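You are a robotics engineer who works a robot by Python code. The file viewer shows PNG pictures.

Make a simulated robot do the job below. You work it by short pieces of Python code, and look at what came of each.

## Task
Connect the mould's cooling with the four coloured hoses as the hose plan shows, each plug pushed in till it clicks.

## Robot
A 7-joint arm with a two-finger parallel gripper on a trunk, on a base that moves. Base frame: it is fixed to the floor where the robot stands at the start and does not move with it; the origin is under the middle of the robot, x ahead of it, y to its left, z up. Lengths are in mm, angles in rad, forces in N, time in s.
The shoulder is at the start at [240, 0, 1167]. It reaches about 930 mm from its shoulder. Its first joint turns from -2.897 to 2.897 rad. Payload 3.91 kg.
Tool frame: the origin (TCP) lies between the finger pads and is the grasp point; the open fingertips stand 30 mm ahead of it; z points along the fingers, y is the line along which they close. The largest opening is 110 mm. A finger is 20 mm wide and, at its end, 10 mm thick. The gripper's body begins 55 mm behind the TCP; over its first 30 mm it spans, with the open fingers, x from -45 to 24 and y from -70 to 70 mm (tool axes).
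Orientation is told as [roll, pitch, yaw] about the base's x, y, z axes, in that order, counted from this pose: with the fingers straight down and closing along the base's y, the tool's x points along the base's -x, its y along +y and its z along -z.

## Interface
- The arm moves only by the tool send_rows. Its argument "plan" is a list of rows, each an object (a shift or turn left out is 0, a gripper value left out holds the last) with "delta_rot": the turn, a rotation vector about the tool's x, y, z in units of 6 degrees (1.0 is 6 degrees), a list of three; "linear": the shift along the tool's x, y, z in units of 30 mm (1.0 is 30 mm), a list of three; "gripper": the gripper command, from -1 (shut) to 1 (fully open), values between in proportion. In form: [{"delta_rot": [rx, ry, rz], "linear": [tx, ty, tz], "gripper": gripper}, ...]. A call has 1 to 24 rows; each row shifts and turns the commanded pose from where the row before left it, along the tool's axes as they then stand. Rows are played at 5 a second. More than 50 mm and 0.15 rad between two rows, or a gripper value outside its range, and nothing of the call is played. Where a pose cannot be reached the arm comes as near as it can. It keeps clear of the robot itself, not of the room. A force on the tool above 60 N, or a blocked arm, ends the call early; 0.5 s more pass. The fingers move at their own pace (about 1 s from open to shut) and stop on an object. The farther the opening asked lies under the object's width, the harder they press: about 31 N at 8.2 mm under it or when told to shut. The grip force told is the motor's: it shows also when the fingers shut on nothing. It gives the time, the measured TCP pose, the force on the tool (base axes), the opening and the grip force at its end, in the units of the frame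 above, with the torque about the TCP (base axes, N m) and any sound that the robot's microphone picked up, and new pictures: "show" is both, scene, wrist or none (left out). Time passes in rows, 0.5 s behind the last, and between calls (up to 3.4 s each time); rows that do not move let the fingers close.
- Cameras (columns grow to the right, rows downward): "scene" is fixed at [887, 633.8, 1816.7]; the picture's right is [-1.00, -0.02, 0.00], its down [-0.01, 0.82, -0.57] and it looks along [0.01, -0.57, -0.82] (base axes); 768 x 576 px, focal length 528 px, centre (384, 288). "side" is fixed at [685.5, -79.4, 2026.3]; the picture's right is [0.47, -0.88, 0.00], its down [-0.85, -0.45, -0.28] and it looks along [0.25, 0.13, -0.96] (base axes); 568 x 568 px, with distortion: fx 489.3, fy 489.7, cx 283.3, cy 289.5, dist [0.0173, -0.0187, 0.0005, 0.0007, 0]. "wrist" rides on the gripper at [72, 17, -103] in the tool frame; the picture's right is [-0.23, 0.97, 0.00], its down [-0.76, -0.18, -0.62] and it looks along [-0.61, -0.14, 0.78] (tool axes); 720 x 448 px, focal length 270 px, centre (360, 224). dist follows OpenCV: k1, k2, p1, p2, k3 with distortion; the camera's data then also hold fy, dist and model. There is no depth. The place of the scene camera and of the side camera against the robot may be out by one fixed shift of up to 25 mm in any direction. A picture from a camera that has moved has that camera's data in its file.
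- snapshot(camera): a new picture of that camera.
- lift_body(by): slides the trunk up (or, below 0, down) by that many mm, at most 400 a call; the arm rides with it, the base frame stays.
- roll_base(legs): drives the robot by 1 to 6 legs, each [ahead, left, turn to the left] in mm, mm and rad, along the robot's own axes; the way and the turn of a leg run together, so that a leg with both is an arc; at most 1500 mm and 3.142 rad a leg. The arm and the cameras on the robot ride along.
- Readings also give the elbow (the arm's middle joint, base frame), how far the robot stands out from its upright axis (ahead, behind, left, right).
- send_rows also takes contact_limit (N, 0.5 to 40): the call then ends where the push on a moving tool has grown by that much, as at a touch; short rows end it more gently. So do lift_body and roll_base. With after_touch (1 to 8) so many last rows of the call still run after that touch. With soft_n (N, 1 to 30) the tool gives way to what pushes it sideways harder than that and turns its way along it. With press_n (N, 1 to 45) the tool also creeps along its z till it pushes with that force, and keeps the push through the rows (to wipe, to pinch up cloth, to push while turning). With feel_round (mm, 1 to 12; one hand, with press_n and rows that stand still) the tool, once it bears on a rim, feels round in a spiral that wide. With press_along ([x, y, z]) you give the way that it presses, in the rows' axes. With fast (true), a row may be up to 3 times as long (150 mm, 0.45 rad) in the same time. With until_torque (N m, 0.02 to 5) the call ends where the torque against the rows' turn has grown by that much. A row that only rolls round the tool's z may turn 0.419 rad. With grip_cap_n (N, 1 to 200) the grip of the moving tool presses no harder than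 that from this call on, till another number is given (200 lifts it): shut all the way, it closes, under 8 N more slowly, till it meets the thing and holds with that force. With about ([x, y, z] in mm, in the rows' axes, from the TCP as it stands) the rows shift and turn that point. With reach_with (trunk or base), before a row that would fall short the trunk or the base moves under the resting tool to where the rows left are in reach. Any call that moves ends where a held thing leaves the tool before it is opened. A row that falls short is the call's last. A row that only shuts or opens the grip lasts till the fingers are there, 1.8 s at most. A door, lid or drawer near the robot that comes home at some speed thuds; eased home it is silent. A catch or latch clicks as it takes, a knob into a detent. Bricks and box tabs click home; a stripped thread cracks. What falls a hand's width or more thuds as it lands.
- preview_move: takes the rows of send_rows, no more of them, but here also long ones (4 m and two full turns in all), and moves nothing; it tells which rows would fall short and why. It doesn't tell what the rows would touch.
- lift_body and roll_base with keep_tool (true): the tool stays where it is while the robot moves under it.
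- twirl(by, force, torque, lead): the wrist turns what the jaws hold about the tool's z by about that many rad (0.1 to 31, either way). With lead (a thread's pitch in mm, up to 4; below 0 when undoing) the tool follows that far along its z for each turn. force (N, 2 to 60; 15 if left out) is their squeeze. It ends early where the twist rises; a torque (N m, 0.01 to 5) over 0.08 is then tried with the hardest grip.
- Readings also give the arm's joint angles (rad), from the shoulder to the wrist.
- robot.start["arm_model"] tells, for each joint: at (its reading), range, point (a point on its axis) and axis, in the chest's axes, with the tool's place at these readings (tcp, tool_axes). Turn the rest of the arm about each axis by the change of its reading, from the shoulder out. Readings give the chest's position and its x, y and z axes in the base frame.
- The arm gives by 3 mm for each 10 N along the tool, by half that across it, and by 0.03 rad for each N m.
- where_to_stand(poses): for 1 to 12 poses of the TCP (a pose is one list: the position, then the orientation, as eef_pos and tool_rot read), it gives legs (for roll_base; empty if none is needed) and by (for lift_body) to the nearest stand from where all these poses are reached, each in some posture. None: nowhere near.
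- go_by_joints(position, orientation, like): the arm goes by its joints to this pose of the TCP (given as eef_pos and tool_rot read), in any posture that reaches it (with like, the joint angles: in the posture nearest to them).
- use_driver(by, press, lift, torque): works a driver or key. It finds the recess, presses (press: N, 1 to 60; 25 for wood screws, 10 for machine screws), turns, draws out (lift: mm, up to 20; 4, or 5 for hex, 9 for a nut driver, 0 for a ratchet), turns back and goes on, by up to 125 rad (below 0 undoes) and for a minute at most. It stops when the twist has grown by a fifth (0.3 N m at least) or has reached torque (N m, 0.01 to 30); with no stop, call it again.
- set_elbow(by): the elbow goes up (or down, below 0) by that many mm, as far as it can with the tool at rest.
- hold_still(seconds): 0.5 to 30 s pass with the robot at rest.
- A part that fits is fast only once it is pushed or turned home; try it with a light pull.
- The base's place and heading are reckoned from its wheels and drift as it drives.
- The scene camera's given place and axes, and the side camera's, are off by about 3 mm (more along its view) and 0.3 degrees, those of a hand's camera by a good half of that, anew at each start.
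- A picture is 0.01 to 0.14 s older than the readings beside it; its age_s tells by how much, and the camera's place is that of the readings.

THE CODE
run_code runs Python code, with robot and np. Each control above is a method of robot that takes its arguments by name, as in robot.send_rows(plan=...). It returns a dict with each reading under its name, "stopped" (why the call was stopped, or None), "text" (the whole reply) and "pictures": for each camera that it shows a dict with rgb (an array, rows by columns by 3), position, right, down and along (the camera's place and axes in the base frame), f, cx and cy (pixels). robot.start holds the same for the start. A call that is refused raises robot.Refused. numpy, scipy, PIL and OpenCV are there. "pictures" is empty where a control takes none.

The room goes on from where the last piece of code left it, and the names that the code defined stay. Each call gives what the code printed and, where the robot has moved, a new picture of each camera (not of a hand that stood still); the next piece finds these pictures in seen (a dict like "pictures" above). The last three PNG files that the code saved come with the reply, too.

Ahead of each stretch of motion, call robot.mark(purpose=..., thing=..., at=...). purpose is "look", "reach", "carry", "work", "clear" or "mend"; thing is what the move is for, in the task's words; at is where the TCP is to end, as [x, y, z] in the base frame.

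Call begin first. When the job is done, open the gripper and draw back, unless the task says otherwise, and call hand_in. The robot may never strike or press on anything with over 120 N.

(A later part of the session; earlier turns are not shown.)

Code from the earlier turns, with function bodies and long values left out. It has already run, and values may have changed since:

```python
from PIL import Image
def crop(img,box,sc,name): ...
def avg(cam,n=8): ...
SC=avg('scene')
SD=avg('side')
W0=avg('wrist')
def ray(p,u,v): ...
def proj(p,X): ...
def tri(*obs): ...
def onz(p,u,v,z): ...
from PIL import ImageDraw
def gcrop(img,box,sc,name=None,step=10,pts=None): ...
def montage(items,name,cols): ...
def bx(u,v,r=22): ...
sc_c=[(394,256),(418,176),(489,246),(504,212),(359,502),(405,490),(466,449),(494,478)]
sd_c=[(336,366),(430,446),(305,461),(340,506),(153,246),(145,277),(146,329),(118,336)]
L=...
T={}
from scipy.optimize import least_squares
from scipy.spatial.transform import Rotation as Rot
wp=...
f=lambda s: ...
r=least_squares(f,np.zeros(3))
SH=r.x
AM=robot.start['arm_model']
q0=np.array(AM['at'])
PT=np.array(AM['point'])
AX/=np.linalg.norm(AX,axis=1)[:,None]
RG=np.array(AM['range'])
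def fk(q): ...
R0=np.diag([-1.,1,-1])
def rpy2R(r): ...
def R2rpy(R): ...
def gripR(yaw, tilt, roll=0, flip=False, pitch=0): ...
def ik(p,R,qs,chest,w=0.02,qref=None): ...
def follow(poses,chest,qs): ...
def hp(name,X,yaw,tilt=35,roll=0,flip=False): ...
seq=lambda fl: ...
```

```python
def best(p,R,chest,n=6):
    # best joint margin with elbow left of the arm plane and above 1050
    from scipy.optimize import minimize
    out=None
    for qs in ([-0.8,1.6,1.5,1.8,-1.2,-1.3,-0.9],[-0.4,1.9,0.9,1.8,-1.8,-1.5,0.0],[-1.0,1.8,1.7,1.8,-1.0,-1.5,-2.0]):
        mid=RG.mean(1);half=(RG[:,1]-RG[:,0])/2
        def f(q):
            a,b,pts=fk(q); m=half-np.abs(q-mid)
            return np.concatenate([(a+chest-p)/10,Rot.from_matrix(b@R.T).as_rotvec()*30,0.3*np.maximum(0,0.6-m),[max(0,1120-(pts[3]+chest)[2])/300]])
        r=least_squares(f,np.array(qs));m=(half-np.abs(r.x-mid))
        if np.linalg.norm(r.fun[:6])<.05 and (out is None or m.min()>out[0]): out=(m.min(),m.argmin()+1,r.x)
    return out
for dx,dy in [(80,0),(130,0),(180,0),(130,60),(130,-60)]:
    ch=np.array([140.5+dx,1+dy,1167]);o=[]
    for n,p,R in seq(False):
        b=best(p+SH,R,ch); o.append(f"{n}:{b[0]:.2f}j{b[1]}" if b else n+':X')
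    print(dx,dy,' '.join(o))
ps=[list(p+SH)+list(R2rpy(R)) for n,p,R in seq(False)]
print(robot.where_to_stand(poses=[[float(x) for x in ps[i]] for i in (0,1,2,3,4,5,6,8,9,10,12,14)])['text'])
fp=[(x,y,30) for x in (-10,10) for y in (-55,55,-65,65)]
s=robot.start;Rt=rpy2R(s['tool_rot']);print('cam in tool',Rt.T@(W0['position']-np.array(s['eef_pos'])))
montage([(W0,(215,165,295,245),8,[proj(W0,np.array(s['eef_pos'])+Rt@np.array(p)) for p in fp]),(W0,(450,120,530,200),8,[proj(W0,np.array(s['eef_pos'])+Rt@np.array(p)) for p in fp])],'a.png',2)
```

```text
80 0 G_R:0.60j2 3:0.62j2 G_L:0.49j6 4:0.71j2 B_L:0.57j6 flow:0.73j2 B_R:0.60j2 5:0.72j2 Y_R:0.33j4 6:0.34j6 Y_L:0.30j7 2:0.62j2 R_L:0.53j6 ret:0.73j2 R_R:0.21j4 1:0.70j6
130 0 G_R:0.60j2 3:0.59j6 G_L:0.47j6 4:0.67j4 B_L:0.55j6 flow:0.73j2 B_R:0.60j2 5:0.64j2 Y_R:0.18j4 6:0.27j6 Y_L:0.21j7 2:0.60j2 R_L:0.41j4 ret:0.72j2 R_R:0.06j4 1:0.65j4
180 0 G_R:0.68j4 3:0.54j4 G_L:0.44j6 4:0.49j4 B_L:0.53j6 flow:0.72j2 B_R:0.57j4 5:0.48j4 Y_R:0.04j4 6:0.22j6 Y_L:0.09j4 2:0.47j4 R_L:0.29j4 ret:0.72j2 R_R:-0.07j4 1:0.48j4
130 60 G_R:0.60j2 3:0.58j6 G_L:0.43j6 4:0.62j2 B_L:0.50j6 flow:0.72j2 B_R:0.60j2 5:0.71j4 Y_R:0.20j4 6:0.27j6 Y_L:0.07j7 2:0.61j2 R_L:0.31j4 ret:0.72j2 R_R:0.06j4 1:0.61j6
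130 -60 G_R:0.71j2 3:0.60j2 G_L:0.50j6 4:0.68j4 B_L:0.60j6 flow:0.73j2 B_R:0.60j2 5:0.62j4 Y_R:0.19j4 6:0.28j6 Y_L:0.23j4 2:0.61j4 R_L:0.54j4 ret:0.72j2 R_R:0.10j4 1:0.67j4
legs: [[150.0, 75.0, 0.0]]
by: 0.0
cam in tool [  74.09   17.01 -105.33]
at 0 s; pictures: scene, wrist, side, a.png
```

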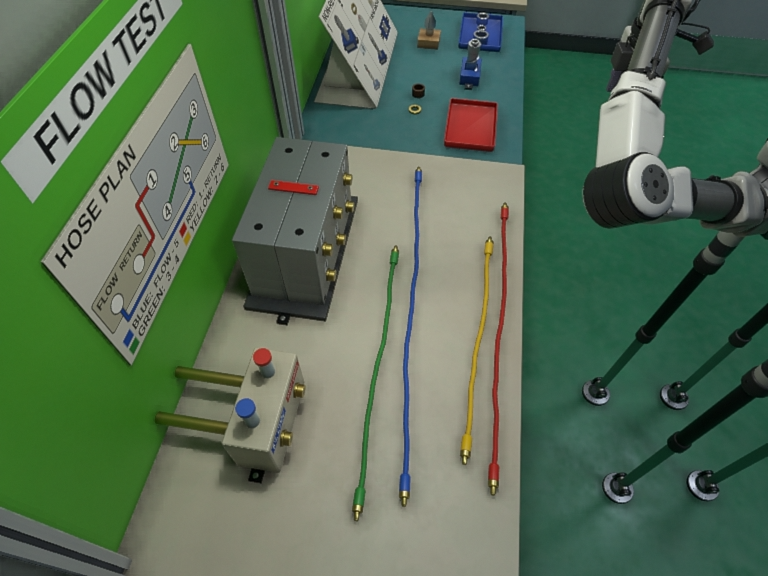

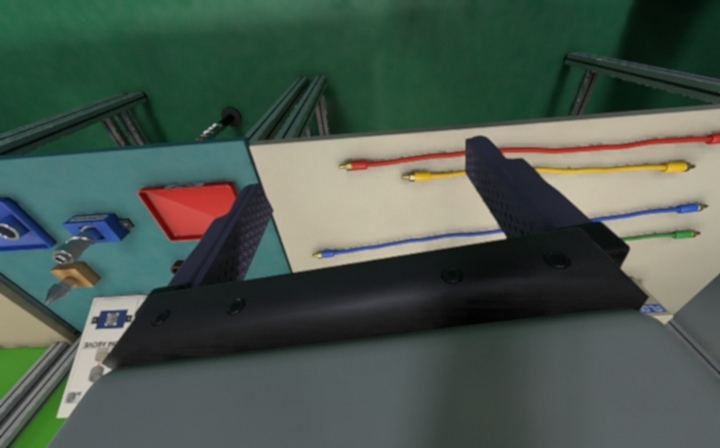

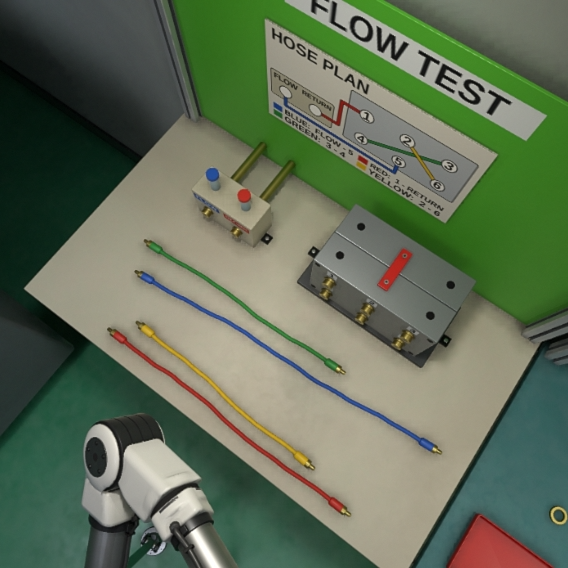

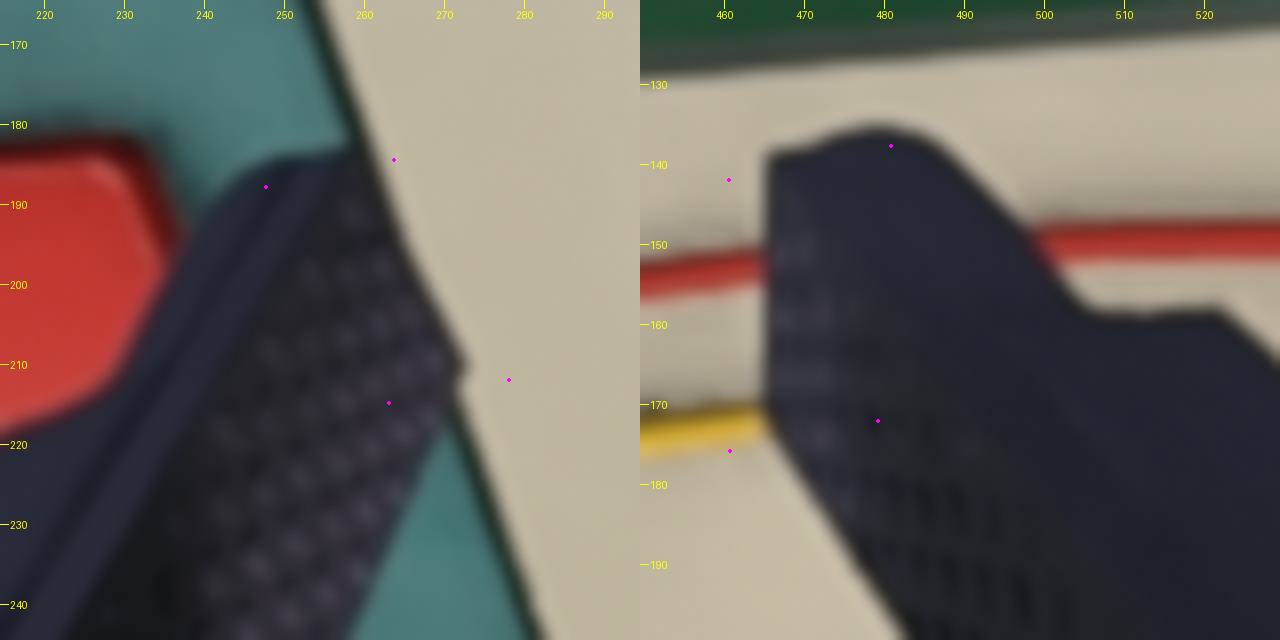

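```python
LOG=[];ST={}
def upd(r,show=True):
    global ST
    ST=r;LOG.append({k:v for k,v in r.items() if k!='pictures'})
    if show:
        drop=('stands out','chest axes','trunk travel','robot x')
        print(' | '.join(l for l in r['text'].split('\n') if not l.startswith(drop)))
    return r
def cur(): return np.array(ST['eef_pos'],float),rpy2R(ST['tool_rot'])
robot.mark(purpose='reach',thing='green hose, right plug',at=[875,-95,885])
r=upd(robot.roll_base(legs=[[90,0,0]]));print(r['text'])
```

```text
t: 1.4 | eef_pos: [548.1, -212.9, 1216.5] | tool_rot: [0.001, -0.002, 0.0] | ft_force: [0.4, -0.4, -0.6] | torque: [-0.04, 0.01, 0.02] | width: 110.1 | grip_force: 0.0 | joint angles: [-0.405, 1.854, 0.929, 2.175, -2.197, -1.892, -1.969] | elbow: [652.9, 103.4, 1287.4] | chest position: [228.8, -0.8, 1167.5]
t: 1.4
eef_pos: [548.1, -212.9, 1216.5]
tool_rot: [0.001, -0.002, 0.0]
ft_force: [0.4, -0.4, -0.6]
torque: [-0.04, 0.01, 0.02]
width: 110.1
grip_force: 0.0
joint angles: [-0.405, 1.854, 0.929, 2.175, -2.197, -1.892, -1.969]
elbow: [652.9, 103.4, 1287.4]
trunk travel left (down, up): [-682.0, 0.0]
robot x, y, heading: [87.9, -1.7, 0.003]
stands out: [640.0, 340.0, 340.0, 340.0]
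chest position: [228.8, -0.8, 1167.5]
chest axes: [[1.0, -0.0001, -0.0008], [0.0001, 1.0, 0.0], [0.0008, 0.0, 1.0]]
at 1 s; pictures: scene, wrist, side
```

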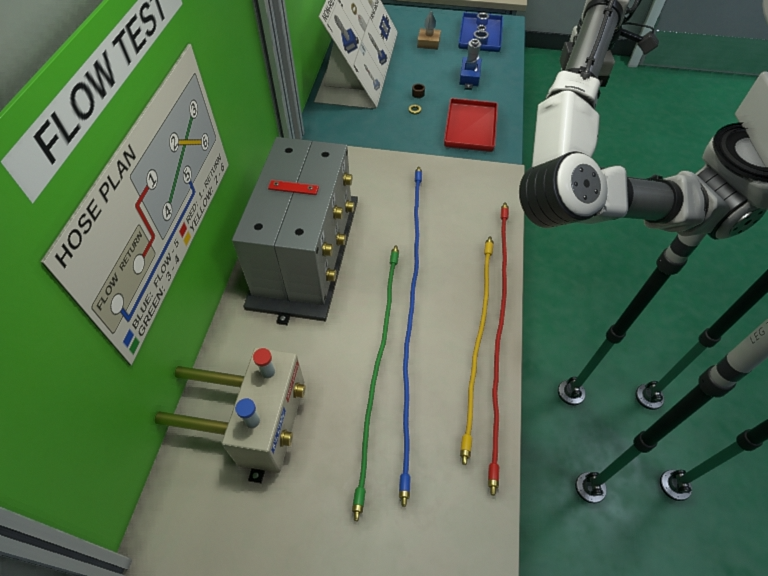

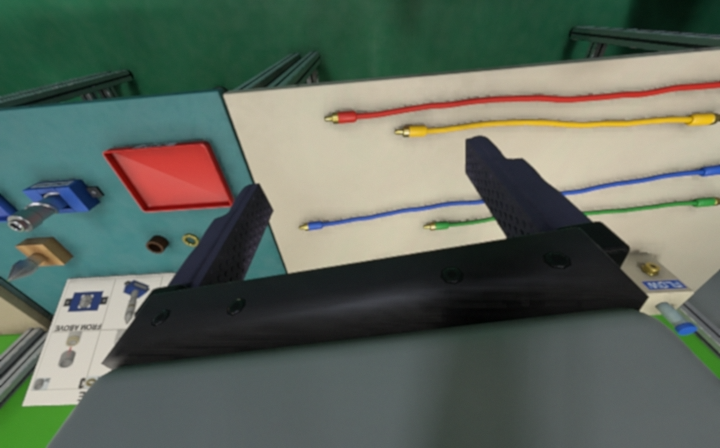

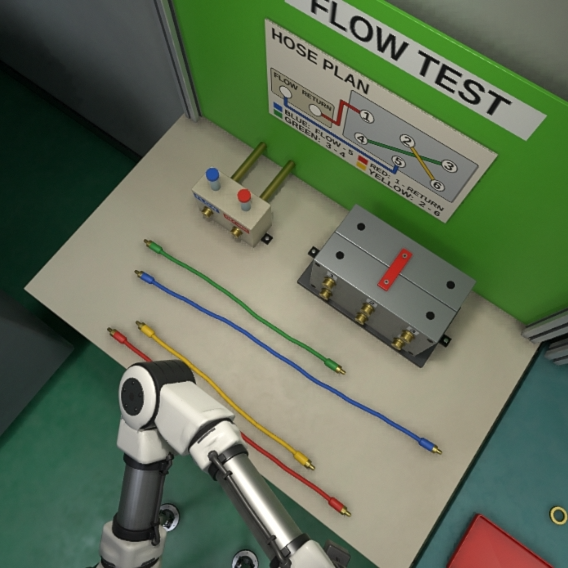

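```python
from scipy.interpolate import CubicSpline
from scipy.spatial.transform import RotationSpline
def gv(w): return float(np.clip(w/55-1,-1,1))
def dense(p0,R0_,wps):
    P=[p0]+[np.array(w[0],float) for w in wps];Rs=[R0_]+[w[1] for w in wps]
    s=[0]
    for i in range(1,len(P)):
        s.append(s[-1]+max(np.linalg.norm(P[i]-P[i-1])/45,np.linalg.norm(Rot.from_matrix(Rs[i]@Rs[i-1].T).as_rotvec())/.135,1e-3))
    u=np.linspace(0,s[-1],600)
    from scipy.interpolate import PchipInterpolator
    pp=PchipInterpolator(s,np.array(P))(u)
    if len(P)>2: rr=RotationSpline(s,Rot.from_matrix(np.array(Rs)))(u)
    else:
        rv=Rot.from_matrix(Rs[1]@Rs[0].T).as_rotvec(); rr=Rot.from_rotvec(np.outer(u/s[-1],rv))*Rot.from_matrix(Rs[0])
    return pp,rr
def mkrows(wps,v=40,w=.125,grip=None,start=None,gfrom=0.0,ease=True,nmin=1):
    p0,R0_=start if start is not None else cur()
    pp,rr=dense(p0,R0_,wps)
    ds=np.maximum(np.linalg.norm(np.diff(pp,axis=0),axis=1)/v,(rr[1:]*rr[:-1].inv()).magnitude()/w)+1e-9
    S=np.concatenate([[0],np.cumsum(ds)]);tot=S[-1]
    n=max(nmin,int(np.ceil(tot+(2 if ease and tot>1.5 else 0))))
    wt=np.ones(n)
    if ease and n>=4: wt[0]=wt[-1]=.3;wt[1]=wt[-2]=.7
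    c=np.cumsum(wt)/wt.sum()*tot
    rows=[];p,R=p0,R0_
    from scipy.spatial.transform import Slerp
    sl=Slerp(S,rr)
    for k,x in enumerate(c):
        x=min(x,S[-1]);p2=np.array([np.interp(x,S,pp[:,j]) for j in range(3)]);R2=sl(x).as_matrix()
        row={'linear':[float(a) for a in R.T@(p2-p)/30],'delta_rot':[float(a) for a in Rot.from_matrix(R.T@R2).as_rotvec()/np.radians(6)]}
        if grip is not None and k>=gfrom*n: row['gripper']=gv(grip)
        rows.append(row);p,R=p2,R2
    return rows
def go(wps,preview=False,**kw):
    ex={k:kw.pop(k) for k in ('contact_limit',) if k in kw}
    rows=mkrows(wps,**kw)
    if preview:
        print(len(rows),'rows',robot.preview_move(plan=rows[:24])['text']);return
    for i in range(0,len(rows),24):
        r=upd(robot.send_rows(plan=rows[i:i+24],**ex))
        if r['stopped']: print('STOPPED',r['stopped']);break
    p,R=cur();print('err',p-wps[-1][0],np.degrees(Rot.from_matrix(R@wps[-1][1].T).as_rotvec()))
    return r
WV={}
def wshot(name,n=5):
    p=avg('wrist',n);p['tcp'],p['R']=cur();p['width']=ST['width'];WV[name]=p;return p
W0['tcp'],W0['R']=np.array(robot.start['eef_pos']),rpy2R(robot.start['tool_rot']);WV['w0']=W0
wshot('w1')
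TILT=35;DZ=28
def HP(X,yaw,roll=0,pitch=0,tilt=None):
    R=gripR(yaw,TILT if tilt is None else tilt,roll,pitch=pitch);return np.array(X,float)-R[:,2]*DZ,R
w1=(np.array([810,-125,1030.]),gripR(-45,27))
w2=HP((875.5,-105,915),-94.7)
go([w1,w2],preview=True,grip=44)
```

```text
18 rows every row is in reach
at 1 s; pictures: scene, wrist, side
```

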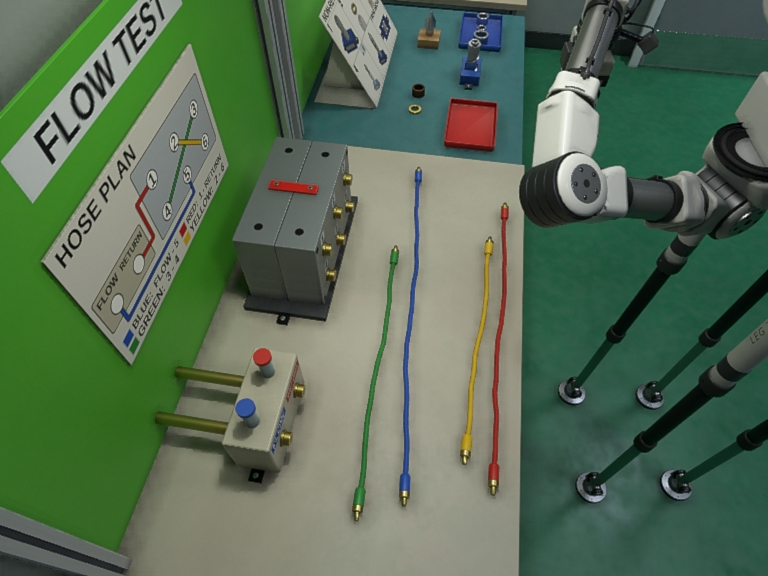

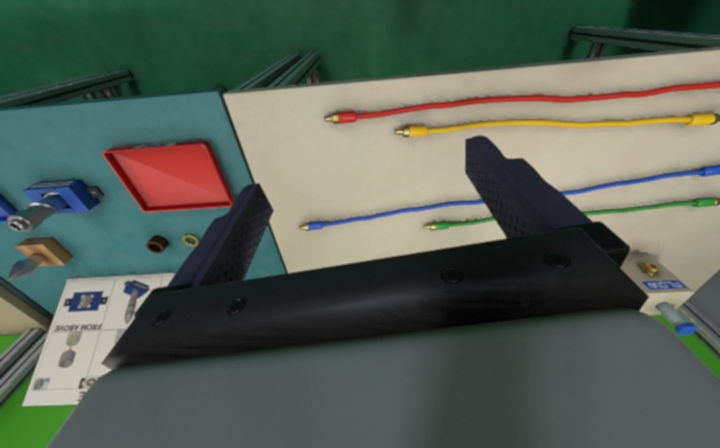

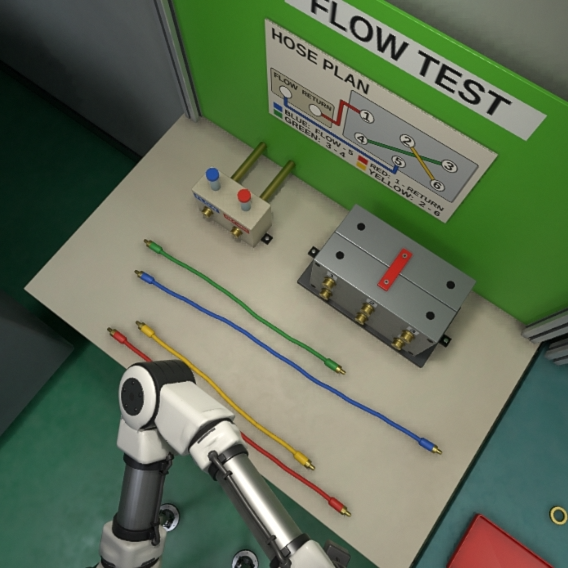

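```python
w1=(np.array([815,-115,1030.]),gripR(-42,35))
go([w1],grip=44)
p=wshot('w2')
S0={k:T[k]+SH for k in ('s1','s2','s3','s4','s5','s6','ret','flow')}
gcrop(p['rgb'],(330,100,700,330),3.6,'a.png',step=20,pts=[proj(p,v) for v in S0.values()])
```

```text
t: 4.0 | eef_pos: [813.6, -113.2, 1028.2] | tool_rot: [0.003, -0.611, -0.739] | ft_force: [-0.6, -0.7, 0.1] | torque: [0.02, 0.04, 0.03] | width: 44.1 | grip_force: 0.0 | joint angles: [-0.965, 1.377, 1.382, 2.162, -1.253, -1.278, -0.438] | elbow: [558.2, 270.2, 1105.4] | joints allow a turn about the tool's z of: [3.491, -2.967] | chest position: [228.6, -0.7, 1167.9]
err [-1.4  1.8 -1.8] [ 0.1  -0.1  -0.24]
at 4 s; pictures: scene, wrist, side, a.png
```

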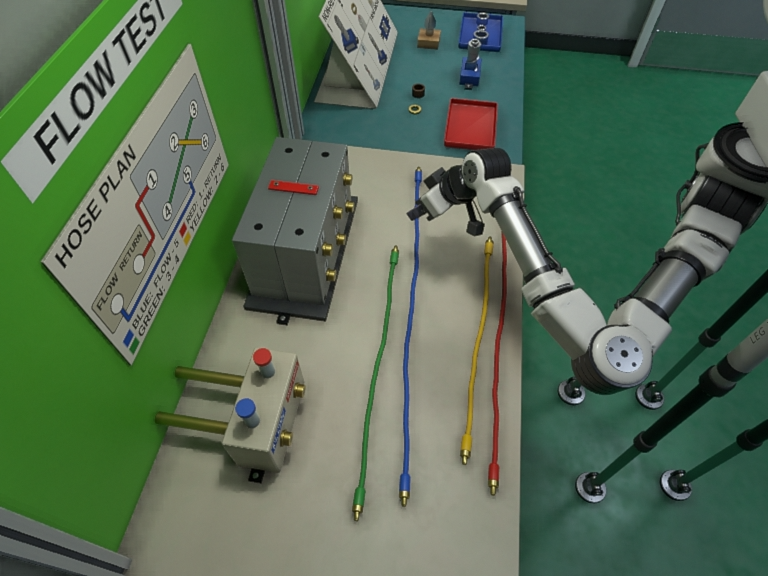

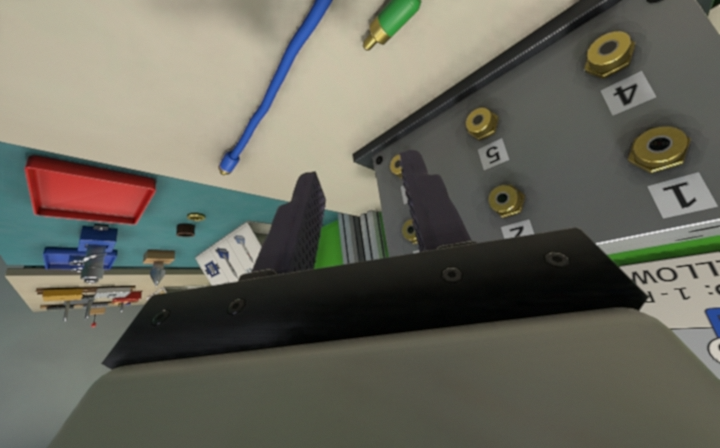

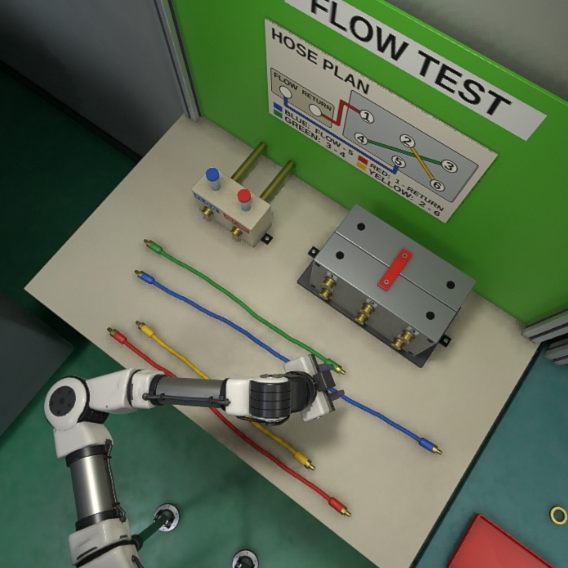

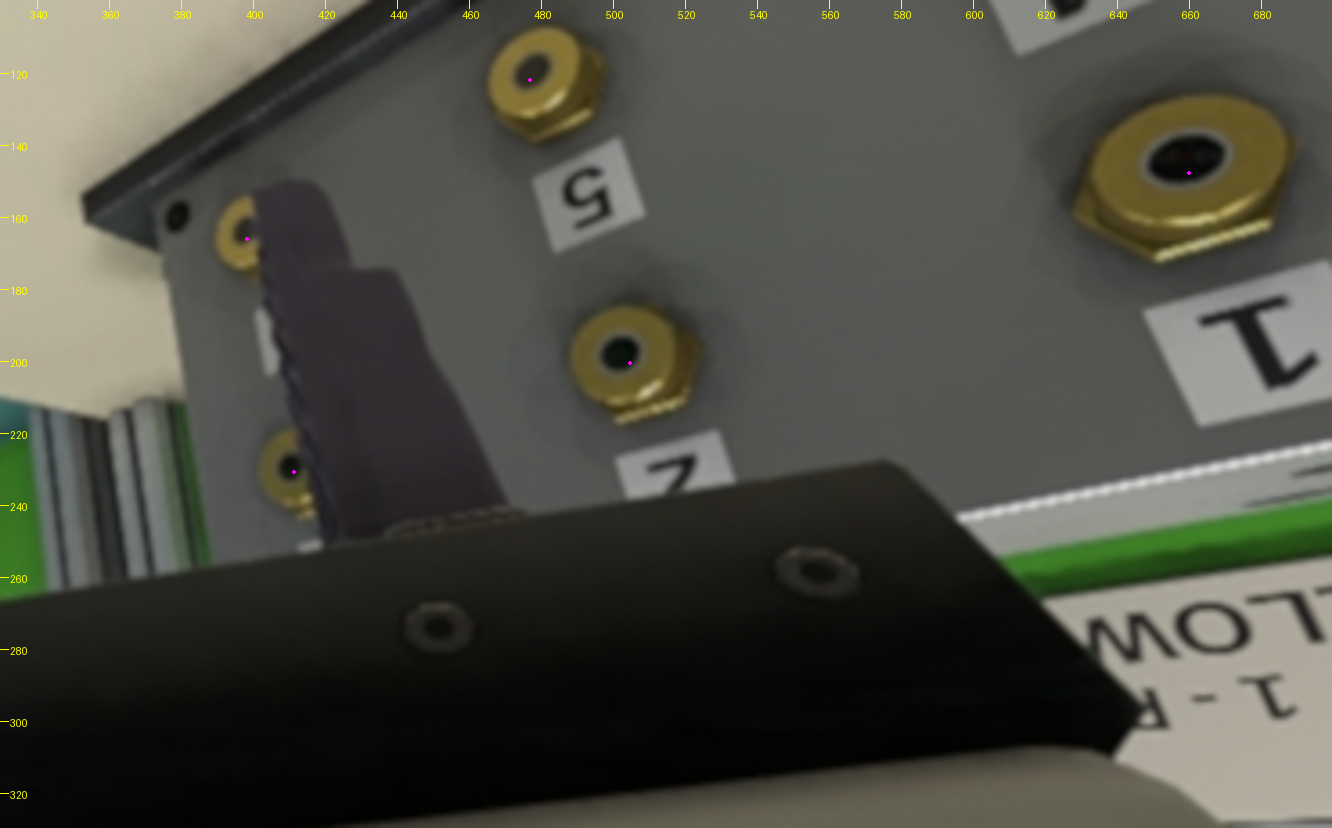

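```python
w2=HP((875.5,-104,905),-94.7)
go([(np.array([858,-100,975.]),gripR(-76,35)),w2])
p=wshot('w3')
gcrop(p['rgb'],(280,0,720,300),3,'a.png',step=20,pts=[proj(p,v) for v in list(S0.values())+[T[k]+SH for k in T if 'tip' in k or 'back' in k]])
```

```text
t: 6.4 | eef_pos: [877.2, -88.9, 929.8] | tool_rot: [0.001, -0.618, -1.646] | ft_force: [0.2, -0.4, 0.1] | torque: [0.0, 0.02, 0.01] | width: 44.1 | grip_force: 0.0 | joint angles: [-0.824, 1.23, 1.403, 1.555, -1.733, -1.37, 0.984] | elbow: [586.1, 227.8, 1053.9] | joints allow a turn about the tool's z of: [1.92, -4.538] | chest position: [228.5, -0.7, 1167.3]
err [ 0.38 -0.91  1.86] [-0.41 -0.01  0.42]
at 6 s; pictures: scene, wrist, side, a.png
```

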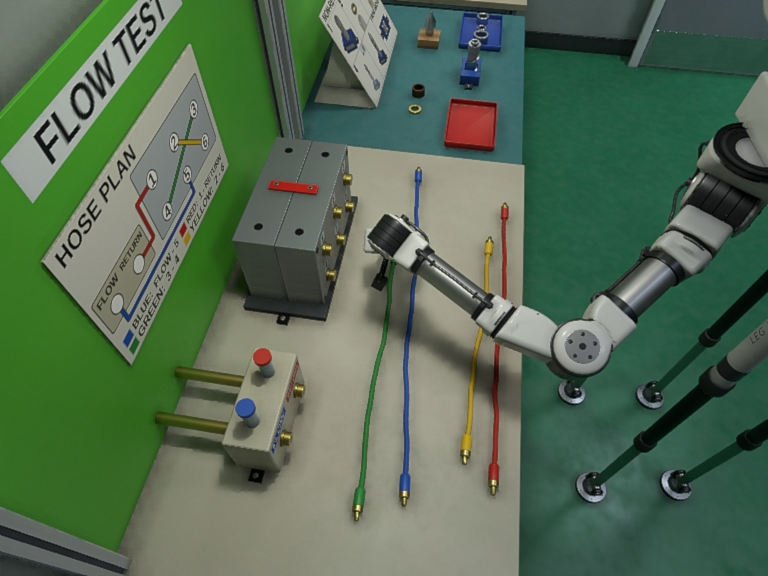

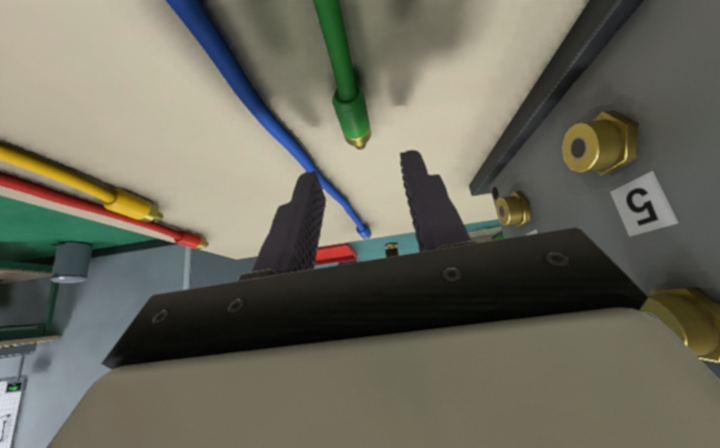

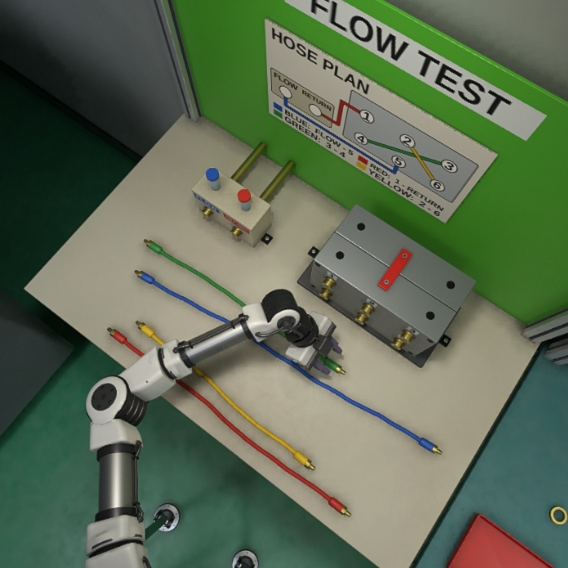

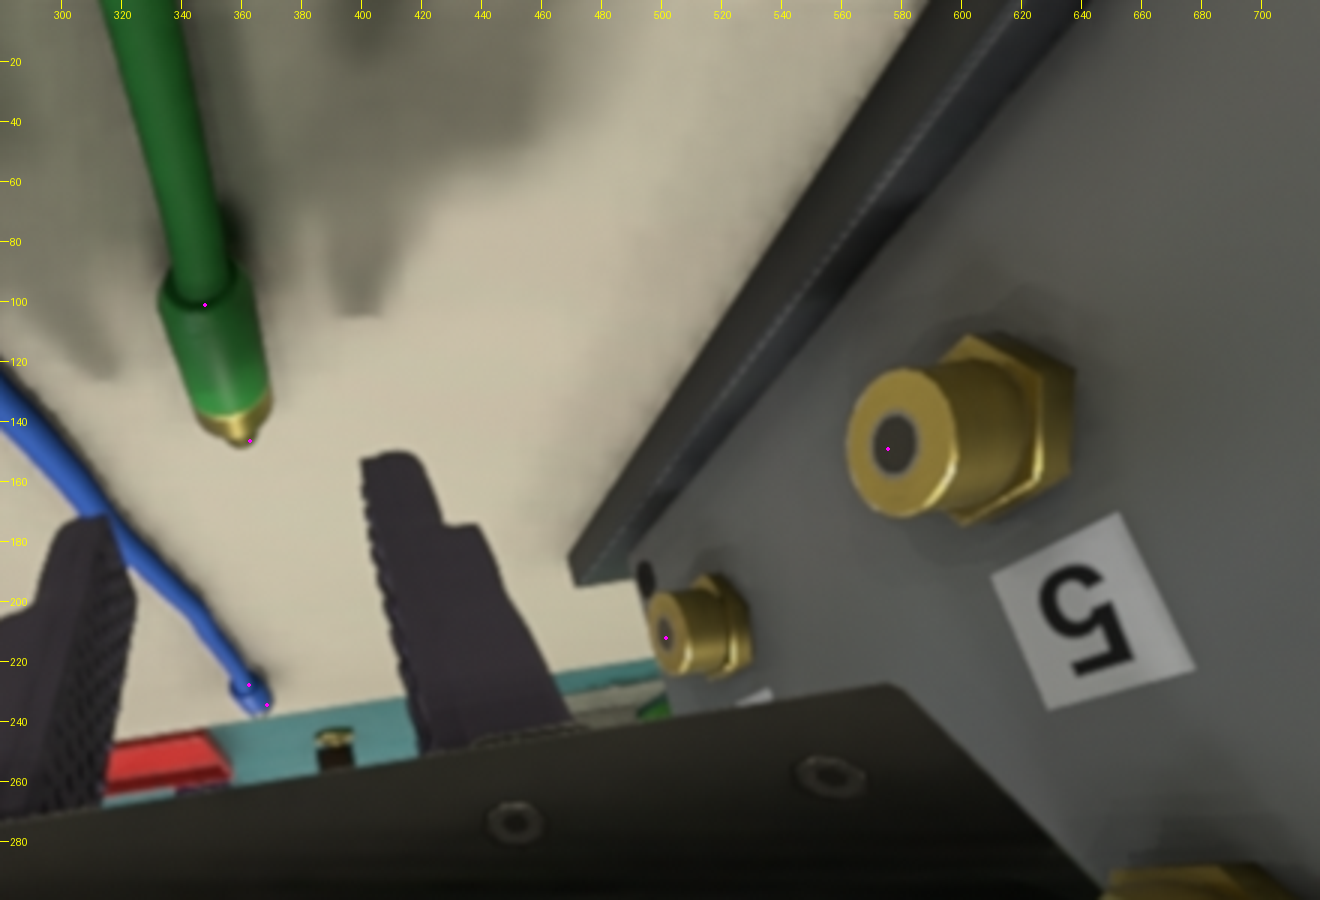

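```python
def camR(p): return np.stack([p['right'],p['down'],p['along']],1)
for k,p in WV.items():
    print(k,p['R'].T@(p['position']-p['tcp']),np.degrees(Rot.from_matrix(p['R'].T@camR(p)).as_rotvec()),p['position'])
print([k for k in WV['w3'] if k!='rgb'])
r=robot.snapshot(camera='wrist');print(r['text'])
w2_,w3_=WV['w2'],WV['w3']
montage([(w2_,bx(610,52,32),6),(w2_,bx(660,146,32),6),(w2_,bx(480,122,32),6),(w2_,bx(504,198,32),6),(w3_,bx(585,146,32),6),(w3_,bx(508,209,32),6),(w2_,bx(400,165,32),6),(w2_,bx(385,30,32),6)],'a.png',4)
montage([(w2_,bx(310,195,30),8),(w2_,bx(412,170,30),8),(w3_,bx(352,118,36),6.6),(w3_,bx(310,195,30),8),(w3_,bx(412,170,30),8),(WV['w1'],bx(650,270,30),8)],'b.png',3)
```

```text
w0 [  74.09   17.01 -105.33] [-27.28 -34.6   98.78] [ 386.6 -196.3 1321.8]
w1 [  71.9    18.7  -102.43] [-27.32 -34.48  98.7 ] [ 476.  -194.3 1318.8]
w2 [  71.54   15.23 -104.27] [-27.45 -34.35  98.79] [ 736.1  -22.4 1072.6]
w3 [  72.15   15.91 -103.91] [-27.34 -34.53  98.8 ] [901.9  28.6 972.7]
['position', 'right', 'down', 'along', 'f', 'cx', 'cy', 'age_s', 'tcp', 'R', 'width']
taken
at 6 s; pictures: a.png, b.png
```

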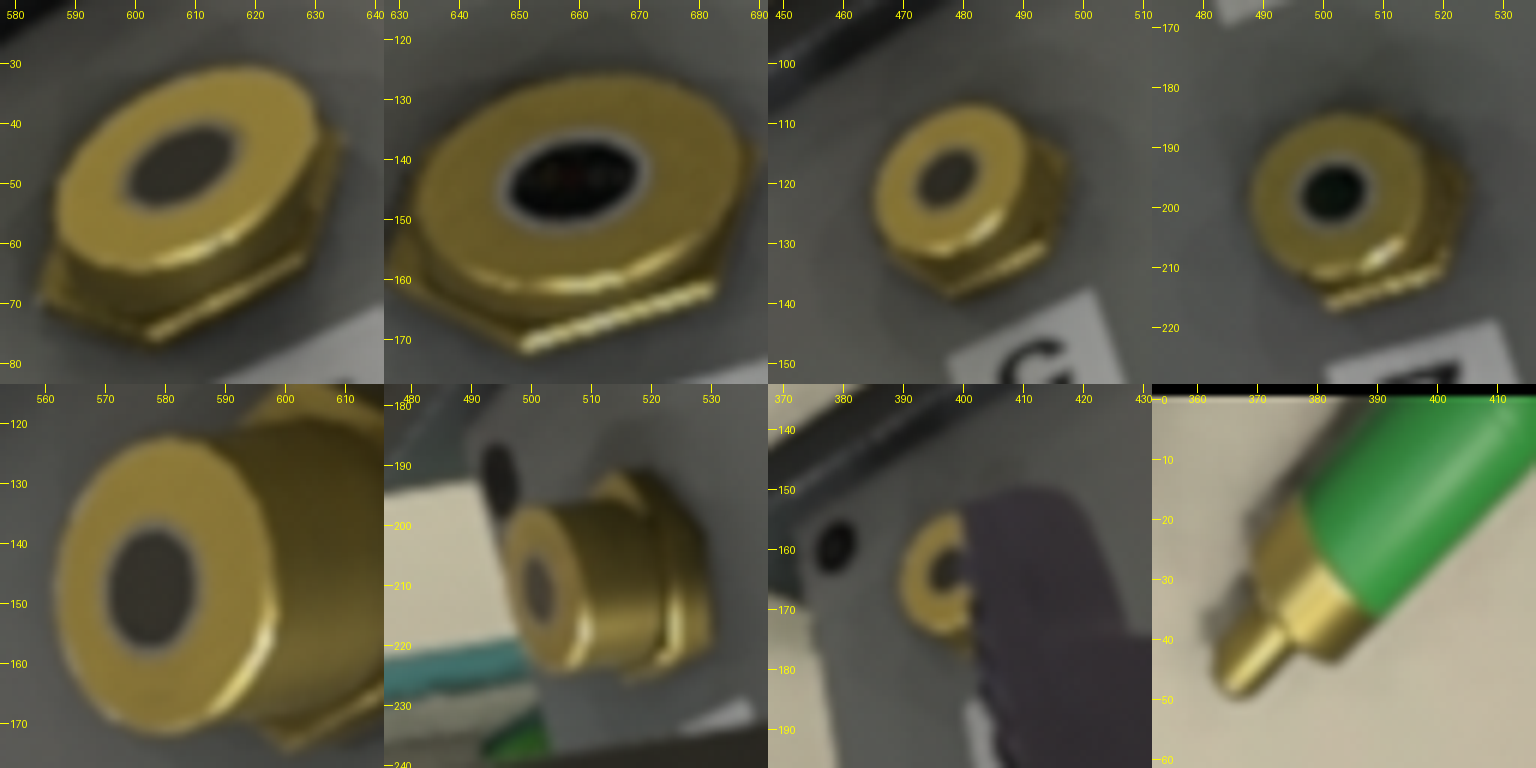

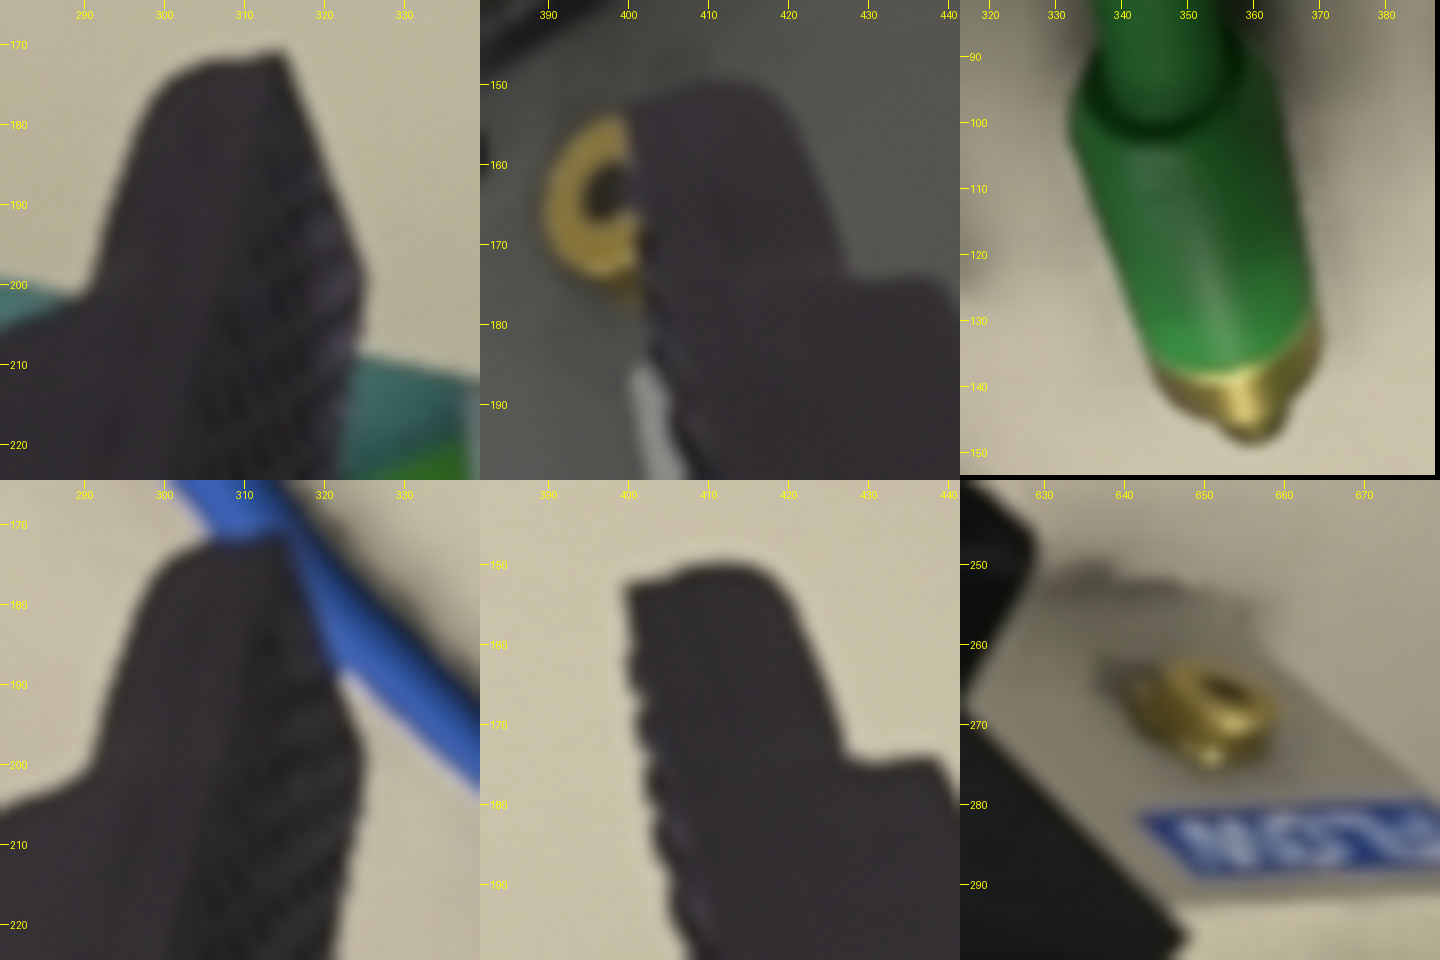

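```python
def H(p,R): M=np.eye(4);M[:3,:3]=R;M[:3,3]=p;return M
RC=Rot.from_matrix([p['R'].T@camR(p) for p in WV.values()]).mean().as_matrix();PC=np.array([72.2,16.8,-103.5])
print(RC.T)
TC=H(PC,RC)
def camH(p): return H(p['position'],Rot.from_matrix(camR(p)).as_matrix())
def toolH(p): return camH(p)@np.linalg.inv(TC)
def show(M): return np.concatenate([M[:3,3],np.degrees(R2rpy(M[:3,:3]))])
D1=np.linalg.inv(H(WV['w1']['tcp'],WV['w1']['R']))@H(*w1);D2=np.linalg.inv(H(WV['w2']['tcp'],WV['w2']['R']))@H(*w2)
C1=toolH(WV['w1']);
for k,C in (('w1',C1),('w2',C1@D1),('w3',C1@D1@D2)):
    print(k,'cmd',show(C),'cam',show(toolH(WV[k])),'read',show(H(WV[k]['tcp'],WV[k]['R'])))
print('w0',show(toolH(WV['w0'])))
def fkH(l):
    p,R,_=fk(np.array(l['joint angles']));A=np.array(l['chest axes']).T;return H(A@p+l['chest position'],A@R)
for l in [robot.start]+LOG: print('fk',show(fkH(l)))
for i in range(3): print(robot.snapshot(camera='wrist')['pictures']['wrist']['position'])
```

```text
[[-0.23  0.97  0.  ]
 [-0.76 -0.18 -0.62]
 [-0.61 -0.14  0.78]]
w1 cmd [ 548.38 -210.97 1215.41    0.03   -0.09    0.07] cam [ 548.38 -210.97 1215.41    0.03   -0.09    0.07] read [ 548.1  -212.9  1216.5     0.06   -0.11    0.  ]
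w2 cmd [ 815.1  -112.86 1028.75   -0.05  -35.    -41.91] cam [ 812.83 -114.22 1029.15    0.29  -34.99  -42.3 ] read [ 813.6  -113.2  1028.2     0.17  -35.01  -42.34]
w3 cmd [877.96 -87.53 928.29  -0.14 -35.14 -94.31] cam [876.24 -88.63 930.2    0.07 -35.43 -94.36] read [877.2  -88.9  929.8    0.06 -35.41 -94.31]
w0 [ 459.02 -213.24 1218.48   -0.04   -0.13   -0.05]
fk [ 460.34 -210.82 1215.59    0.08   -0.04   -0.  ]
fk [ 548.66 -212.75 1215.83    0.08    0.     -0.01]
fk [ 814.61 -114.47 1028.68    0.25  -35.04  -42.3 ]
fk [876.8  -90.03 928.18   0.02 -35.41 -94.36]
[901.9  28.6 972.7]
[901.9  28.6 972.7]
[901.9  28.6 972.7]
at 6 s; pictures: none, as the robot has not moved
```

```python
def meanH(Hs,w=None):
    return H(np.average([h[:3,3] for h in Hs],0,w),Rot.from_matrix([h[:3,:3] for h in Hs]).mean(w).as_matrix())
for k,l in zip(('w0','w1','w2','w3'),[robot.start]+LOG):
    WV[k]['H']=meanH([toolH(WV[k]),H(WV[k]['tcp'],WV[k]['R']),fkH(l)])
def dH(x): return H(x[:3],Rot.from_rotvec(np.radians(x[3:6])).as_matrix())
def withH(p,M):
    q={k:v for k,v in p.items()};q['position']=M[:3,3];q['right'],q['down'],q['along']=M[:3,0],M[:3,1],M[:3,2];return q
OBS=[] # view, name, u, v, sigma
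for k,(a,b) in L.items():
    sg=1.0 if (k[0]=='s' and k[1].isdigit()) or k in('ret','flow') or 'back' in k else .5
    OBS+= [('SC',k,*a,sg),('SD',k,*b,sg)]
OBS+=[('w0',k,*v,.7) for k,v in wp.items()]
OBS+=[('w2','s4',607.6,47.2,.4),('w2','s1',659,143.5,.4),('w2','s5',477.3,119.2,.4),('w2','s2',501.6,197.4,.4),('w2','s6',397.6,163.3,.7),('w2','s3',410.3,229.2,.7),
('w2','ch',378.7,159.5,.4),('w2','G_R tip',365.8,46.2,1),('w3','s5',577.6,147.6,.4),('w3','s6',501.2,210.8,.4),('w3','ch',494.8,192.5,.4),('w3','G_R tip',359.5,144,1.2),('w1','flow',653.3,265.7,.6)]
T['ch']=np.array([983,-262,897.])
FING=[(44.1,-1,1,314.9,170.7),(44.1,-1,-1,325.5,199),(44.1,1,1,399.4,152.3),(110.1,1,1,465.3,138.7),(110.1,1,-1,465,170.5),(110.1,-1,1,259,182.7),(110.1,-1,-1,272.6,210)]
def BA(verbose=True):
    global TCc,SCc,SDc,PTS,SK,YAW,WVH
    socks=['s1','s2','s3','s4','s5','s6','ret','flow']
    names=sorted({o[1] for o in OBS}-set(socks));views=sorted({o[0] for o in OBS}-{'SC','SD'})
    def unpack(x):
        d={};d['tc']=x[:6];d['sc']=x[6:12];d['sd']=x[12:18];d['sh']=x[18:21];d['fg']=x[21:24];g=x[24:34];d['g']=g
        yaw=np.radians(g[3]);e=np.array([-np.sin(yaw),np.cos(yaw),0]);n=np.array([np.cos(yaw),np.sin(yaw),0]);z=np.array([0,0,1.])
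        P={}
        for i,k in enumerate(socks[:6]): P[k]=g[:3]+e*g[4]*(1-i%3)+z*g[5]*(i<3)
        P['ret']=g[:3]+n*g[6]+e*g[7]+z*g[9];P['flow']=P['ret']+e*g[8]
        o=34
        for k in names: P[k]=x[o:o+3];o+=3
        d['v']={}
        for k in views: d['v'][k]=x[o:o+6];o+=6
        d['P']=P;return d
    def cams(d):
        C={}
        for k,p,c in (('SC',SC,d['sc']),('SD',SD,d['sd'])):
            M=camH(p)@dH(c);M[:3,3]+=d['sh'];C[k]=withH(p,M)
        tc=TC@dH(d['tc'])
        for k in views: C[k]=withH(WV[k],WV[k]['H']@dH(d['v'][k])@tc)
        return C,tc
    def f(x):
        d=unpack(x);C,tc=cams(d);r=[]
        for v,k,u,w,sg in OBS: r+=list((proj(C[v],d['P'][k])-[u,w])/sg)
        ct=withH(W0,tc)
        for wd,sy,sx,u,w in FING: r+=list((proj(ct,np.array([sx*d['fg'][2],sy*(wd/2+d['fg'][0]),d['fg'][1]]))-[u,w])/.5)
        r+=list(d['tc']/[1.5,1.5,2,.2,.2,.2])+list(d['sc']/[3,3,5,.3,.3,.3])+list(d['sd']/[3,3,5,.3,.3,.3])+list(d['sh']/15)+list((d['fg']-[0,30,10])/[1.5,.7,.5])
        for k in views: r+=list(d['v'][k]/(np.array([.7,.7,.7,.1,.1,.1])*(2 if k=='w0' else 1)))
        zs=np.array([d['P'][k][2] for k in names if 'tip' in k]);r+=list((zs-zs.mean())/.7)+[d['g'][9]/1.5]
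        return np.array(r)
    x0=np.concatenate([np.zeros(18),SH,[0,30,10],[986,-120,912,-8.2,100,85,0,363,90,0]]+[T[k]+SH for k in names]+[np.zeros(6*len(views))])
    s=least_squares(f,x0,loss='soft_l1');d=unpack(s.x);C,TCc=cams(d);SCc,SDc=C['SC'],C['SD'];PTS=d['P'];SK={k:PTS[k] for k in socks};YAW=d['g'][3];WVH=C
    if verbose:
        print('rms',np.sqrt(np.mean(s.fun**2)))
        for k in ('tc','sc','sd','sh','fg','g'):print(k,d[k])
        sd=np.sqrt(np.diag(np.linalg.inv(s.jac.T@s.jac)));print('sd g',sd[24:34],'tc',sd[:6])
        print(d['v']);print('cam in tool',TCc[:3,3])
        for i,o in enumerate(OBS):
            e=s.fun[2*i:2*i+2]
            if np.abs(e).max()>1.5: print('res',o,e*o[4])
    return d
d=BA()
for k,v in PTS.items(): print(k,v)
```

```text
rms 0.3127554889487976
tc [ 0.28  0.62  2.19 -0.02 -0.1  -0.09]
sc [ 0.63  1.16 -1.52  0.15  0.08  0.16]
sd [1.46 0.06 0.62 0.03 0.08 0.09]
sh [ -0.49   0.41 -14.64]
fg [ 0.91 30.01  9.32]
g [ 985.1  -120.1   910.63   -8.54   99.75   84.61   -0.65  362.65   90.33    0.26]
sd g [0.97 1.07 0.96 0.24 0.55 0.53 2.06 2.18 2.18 1.29] tc [0.41 0.53 0.95 0.12 0.14 0.11]
{'w0': array([ 0.35,  0.32,  0.26,  0.07,  0.06, -0.11]), 'w1': array([-0.02, -0.11,  0.12,  0.04,  0.02,  0.02]), 'w2': array([-0.14,  0.21, -0.27, -0.01, -0.03, -0.02]), 'w3': array([-0.07, -0.03,  0.15,  0.01, -0.  , -0.  ])}
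cam in tool [  70.34   16.65 -102.17]
s1 [999.92 -21.46 995.24]
s2 [ 985.1  -120.1   995.24]
s3 [ 970.29 -218.75  995.24]
s4 [999.92 -21.46 910.63]
s5 [ 985.1  -120.1   910.63]
s6 [ 970.29 -218.75  910.63]
ret [1038.31  238.62  910.89]
flow [1051.73  327.95  910.89]
B_L back [853.57 372.68 856.76]
B_L tip [855.77 422.26 860.05]
B_R back [ 814.47 -359.96  860.45]
B_R tip [ 812.12 -410.97  859.85]
G_L back [930.82 396.53 856.83]
G_L tip [936.04 446.46 859.97]
G_R back [875.84 -94.65 861.09]
G_R tip [ 871.26 -144.9   859.88]
R_L back [696.22 352.44 855.24]
R_L tip [703.49 402.09 860.05]
R_R back [ 610.62 -234.31  862.87]
R_R tip [ 602.93 -286.15  859.9 ]
Y_L back [739.74 300.93 857.59]
Y_L tip [748.48 350.98 860.11]
Y_R back [ 660.04 -125.26  861.32]
Y_R tip [ 650.95 -175.55  859.97]
bluecap [1105.69  319.9  1028.37]
ch [ 980.6  -258.85  880.28]
hole [1055.43  -19.82 1050.56]
manFL [1075.02  367.79  966.5 ]
manFR [1049.42  194.93  968.23]
manFRb [1048.47  195.76  852.99]
mcornerFL [1022.25   24.36 1048.81]
redcap [1092.58  231.55 1029.  ]
screw1 [1044.58 -128.4  1058.76]
screw2 [1113.63 -138.82 1058.91]
at 6 s; pictures: none, as the robot has not moved
```

```python
from scipy.ndimage import map_coordinates, gaussian_filter
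def dirv(yaw,pitch=0): y,p=np.radians([yaw,pitch]);return np.array([np.cos(y)*np.cos(p),np.sin(y)*np.cos(p),np.sin(p)])
def basis(a):
    u=np.cross(a,[0,0,1.]);u/=np.linalg.norm(u);return u,np.cross(u,a)
def circ(c,a,r,n=48,t=None):
    u,v=basis(a);t=np.linspace(0,2*np.pi,n,endpoint=False) if t is None else t;return c+r*(np.outer(np.cos(t),u)+np.outer(np.sin(t),v))
DIM=dict(lb=28.,lc=10.,ln=14.,rb=9.,rc=9.,rn=4.)
def plugcurves(c,a,D=DIM):
    # c = centre of the collar's front face
    return [circ(c-a*(D['lb']+D['lc']),a,D['rb']),circ(c-a*D['lc'],a,D['rb']),circ(c,a,D['rc']),circ(c+a*D['ln'],a,D['rn'])]
def overlay(p,curves,box,sc,name=None):
    im=gcrop(p['rgb'],box,sc);d=ImageDraw.Draw(im)
    for c in curves:
        for u,v in np.atleast_2d(proj(p,c)):
            X=(u-box[0]+.5)*sc;Y=(v-box[1]+.5)*sc;d.ellipse([X-1,Y-1,X+1,Y+1],fill=(255,0,255))
    if name: im.save(name)
    return im
def side_by(ims,name,cols=None):
    cols=cols or len(ims);w=max(i.width for i in ims);h=max(i.height for i in ims)
    M=Image.new('RGB',(w*cols,h*((len(ims)+cols-1)//cols)))
    for k,i in enumerate(ims): M.paste(i,((k%cols)*w,(k//cols)*h))
    M.save(name)
a=dirv(-95.2);c=PTS['G_R tip']-a*13
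side_by([overlay(WVH['w2'],plugcurves(c,a),(355,0,435,80),7),overlay(WVH['w3'],plugcurves(c,a),(315,75,395,155),7),overlay(SDc,plugcurves(c,a),(315,346,355,386),14),overlay(WVH['w3'],[circ(SK['s5'],dirv(YAW),r) for r in (4.5,12)],(545,105,625,185),7)],'a.png',2)
```

```text
at 6 s; pictures: a.png
```

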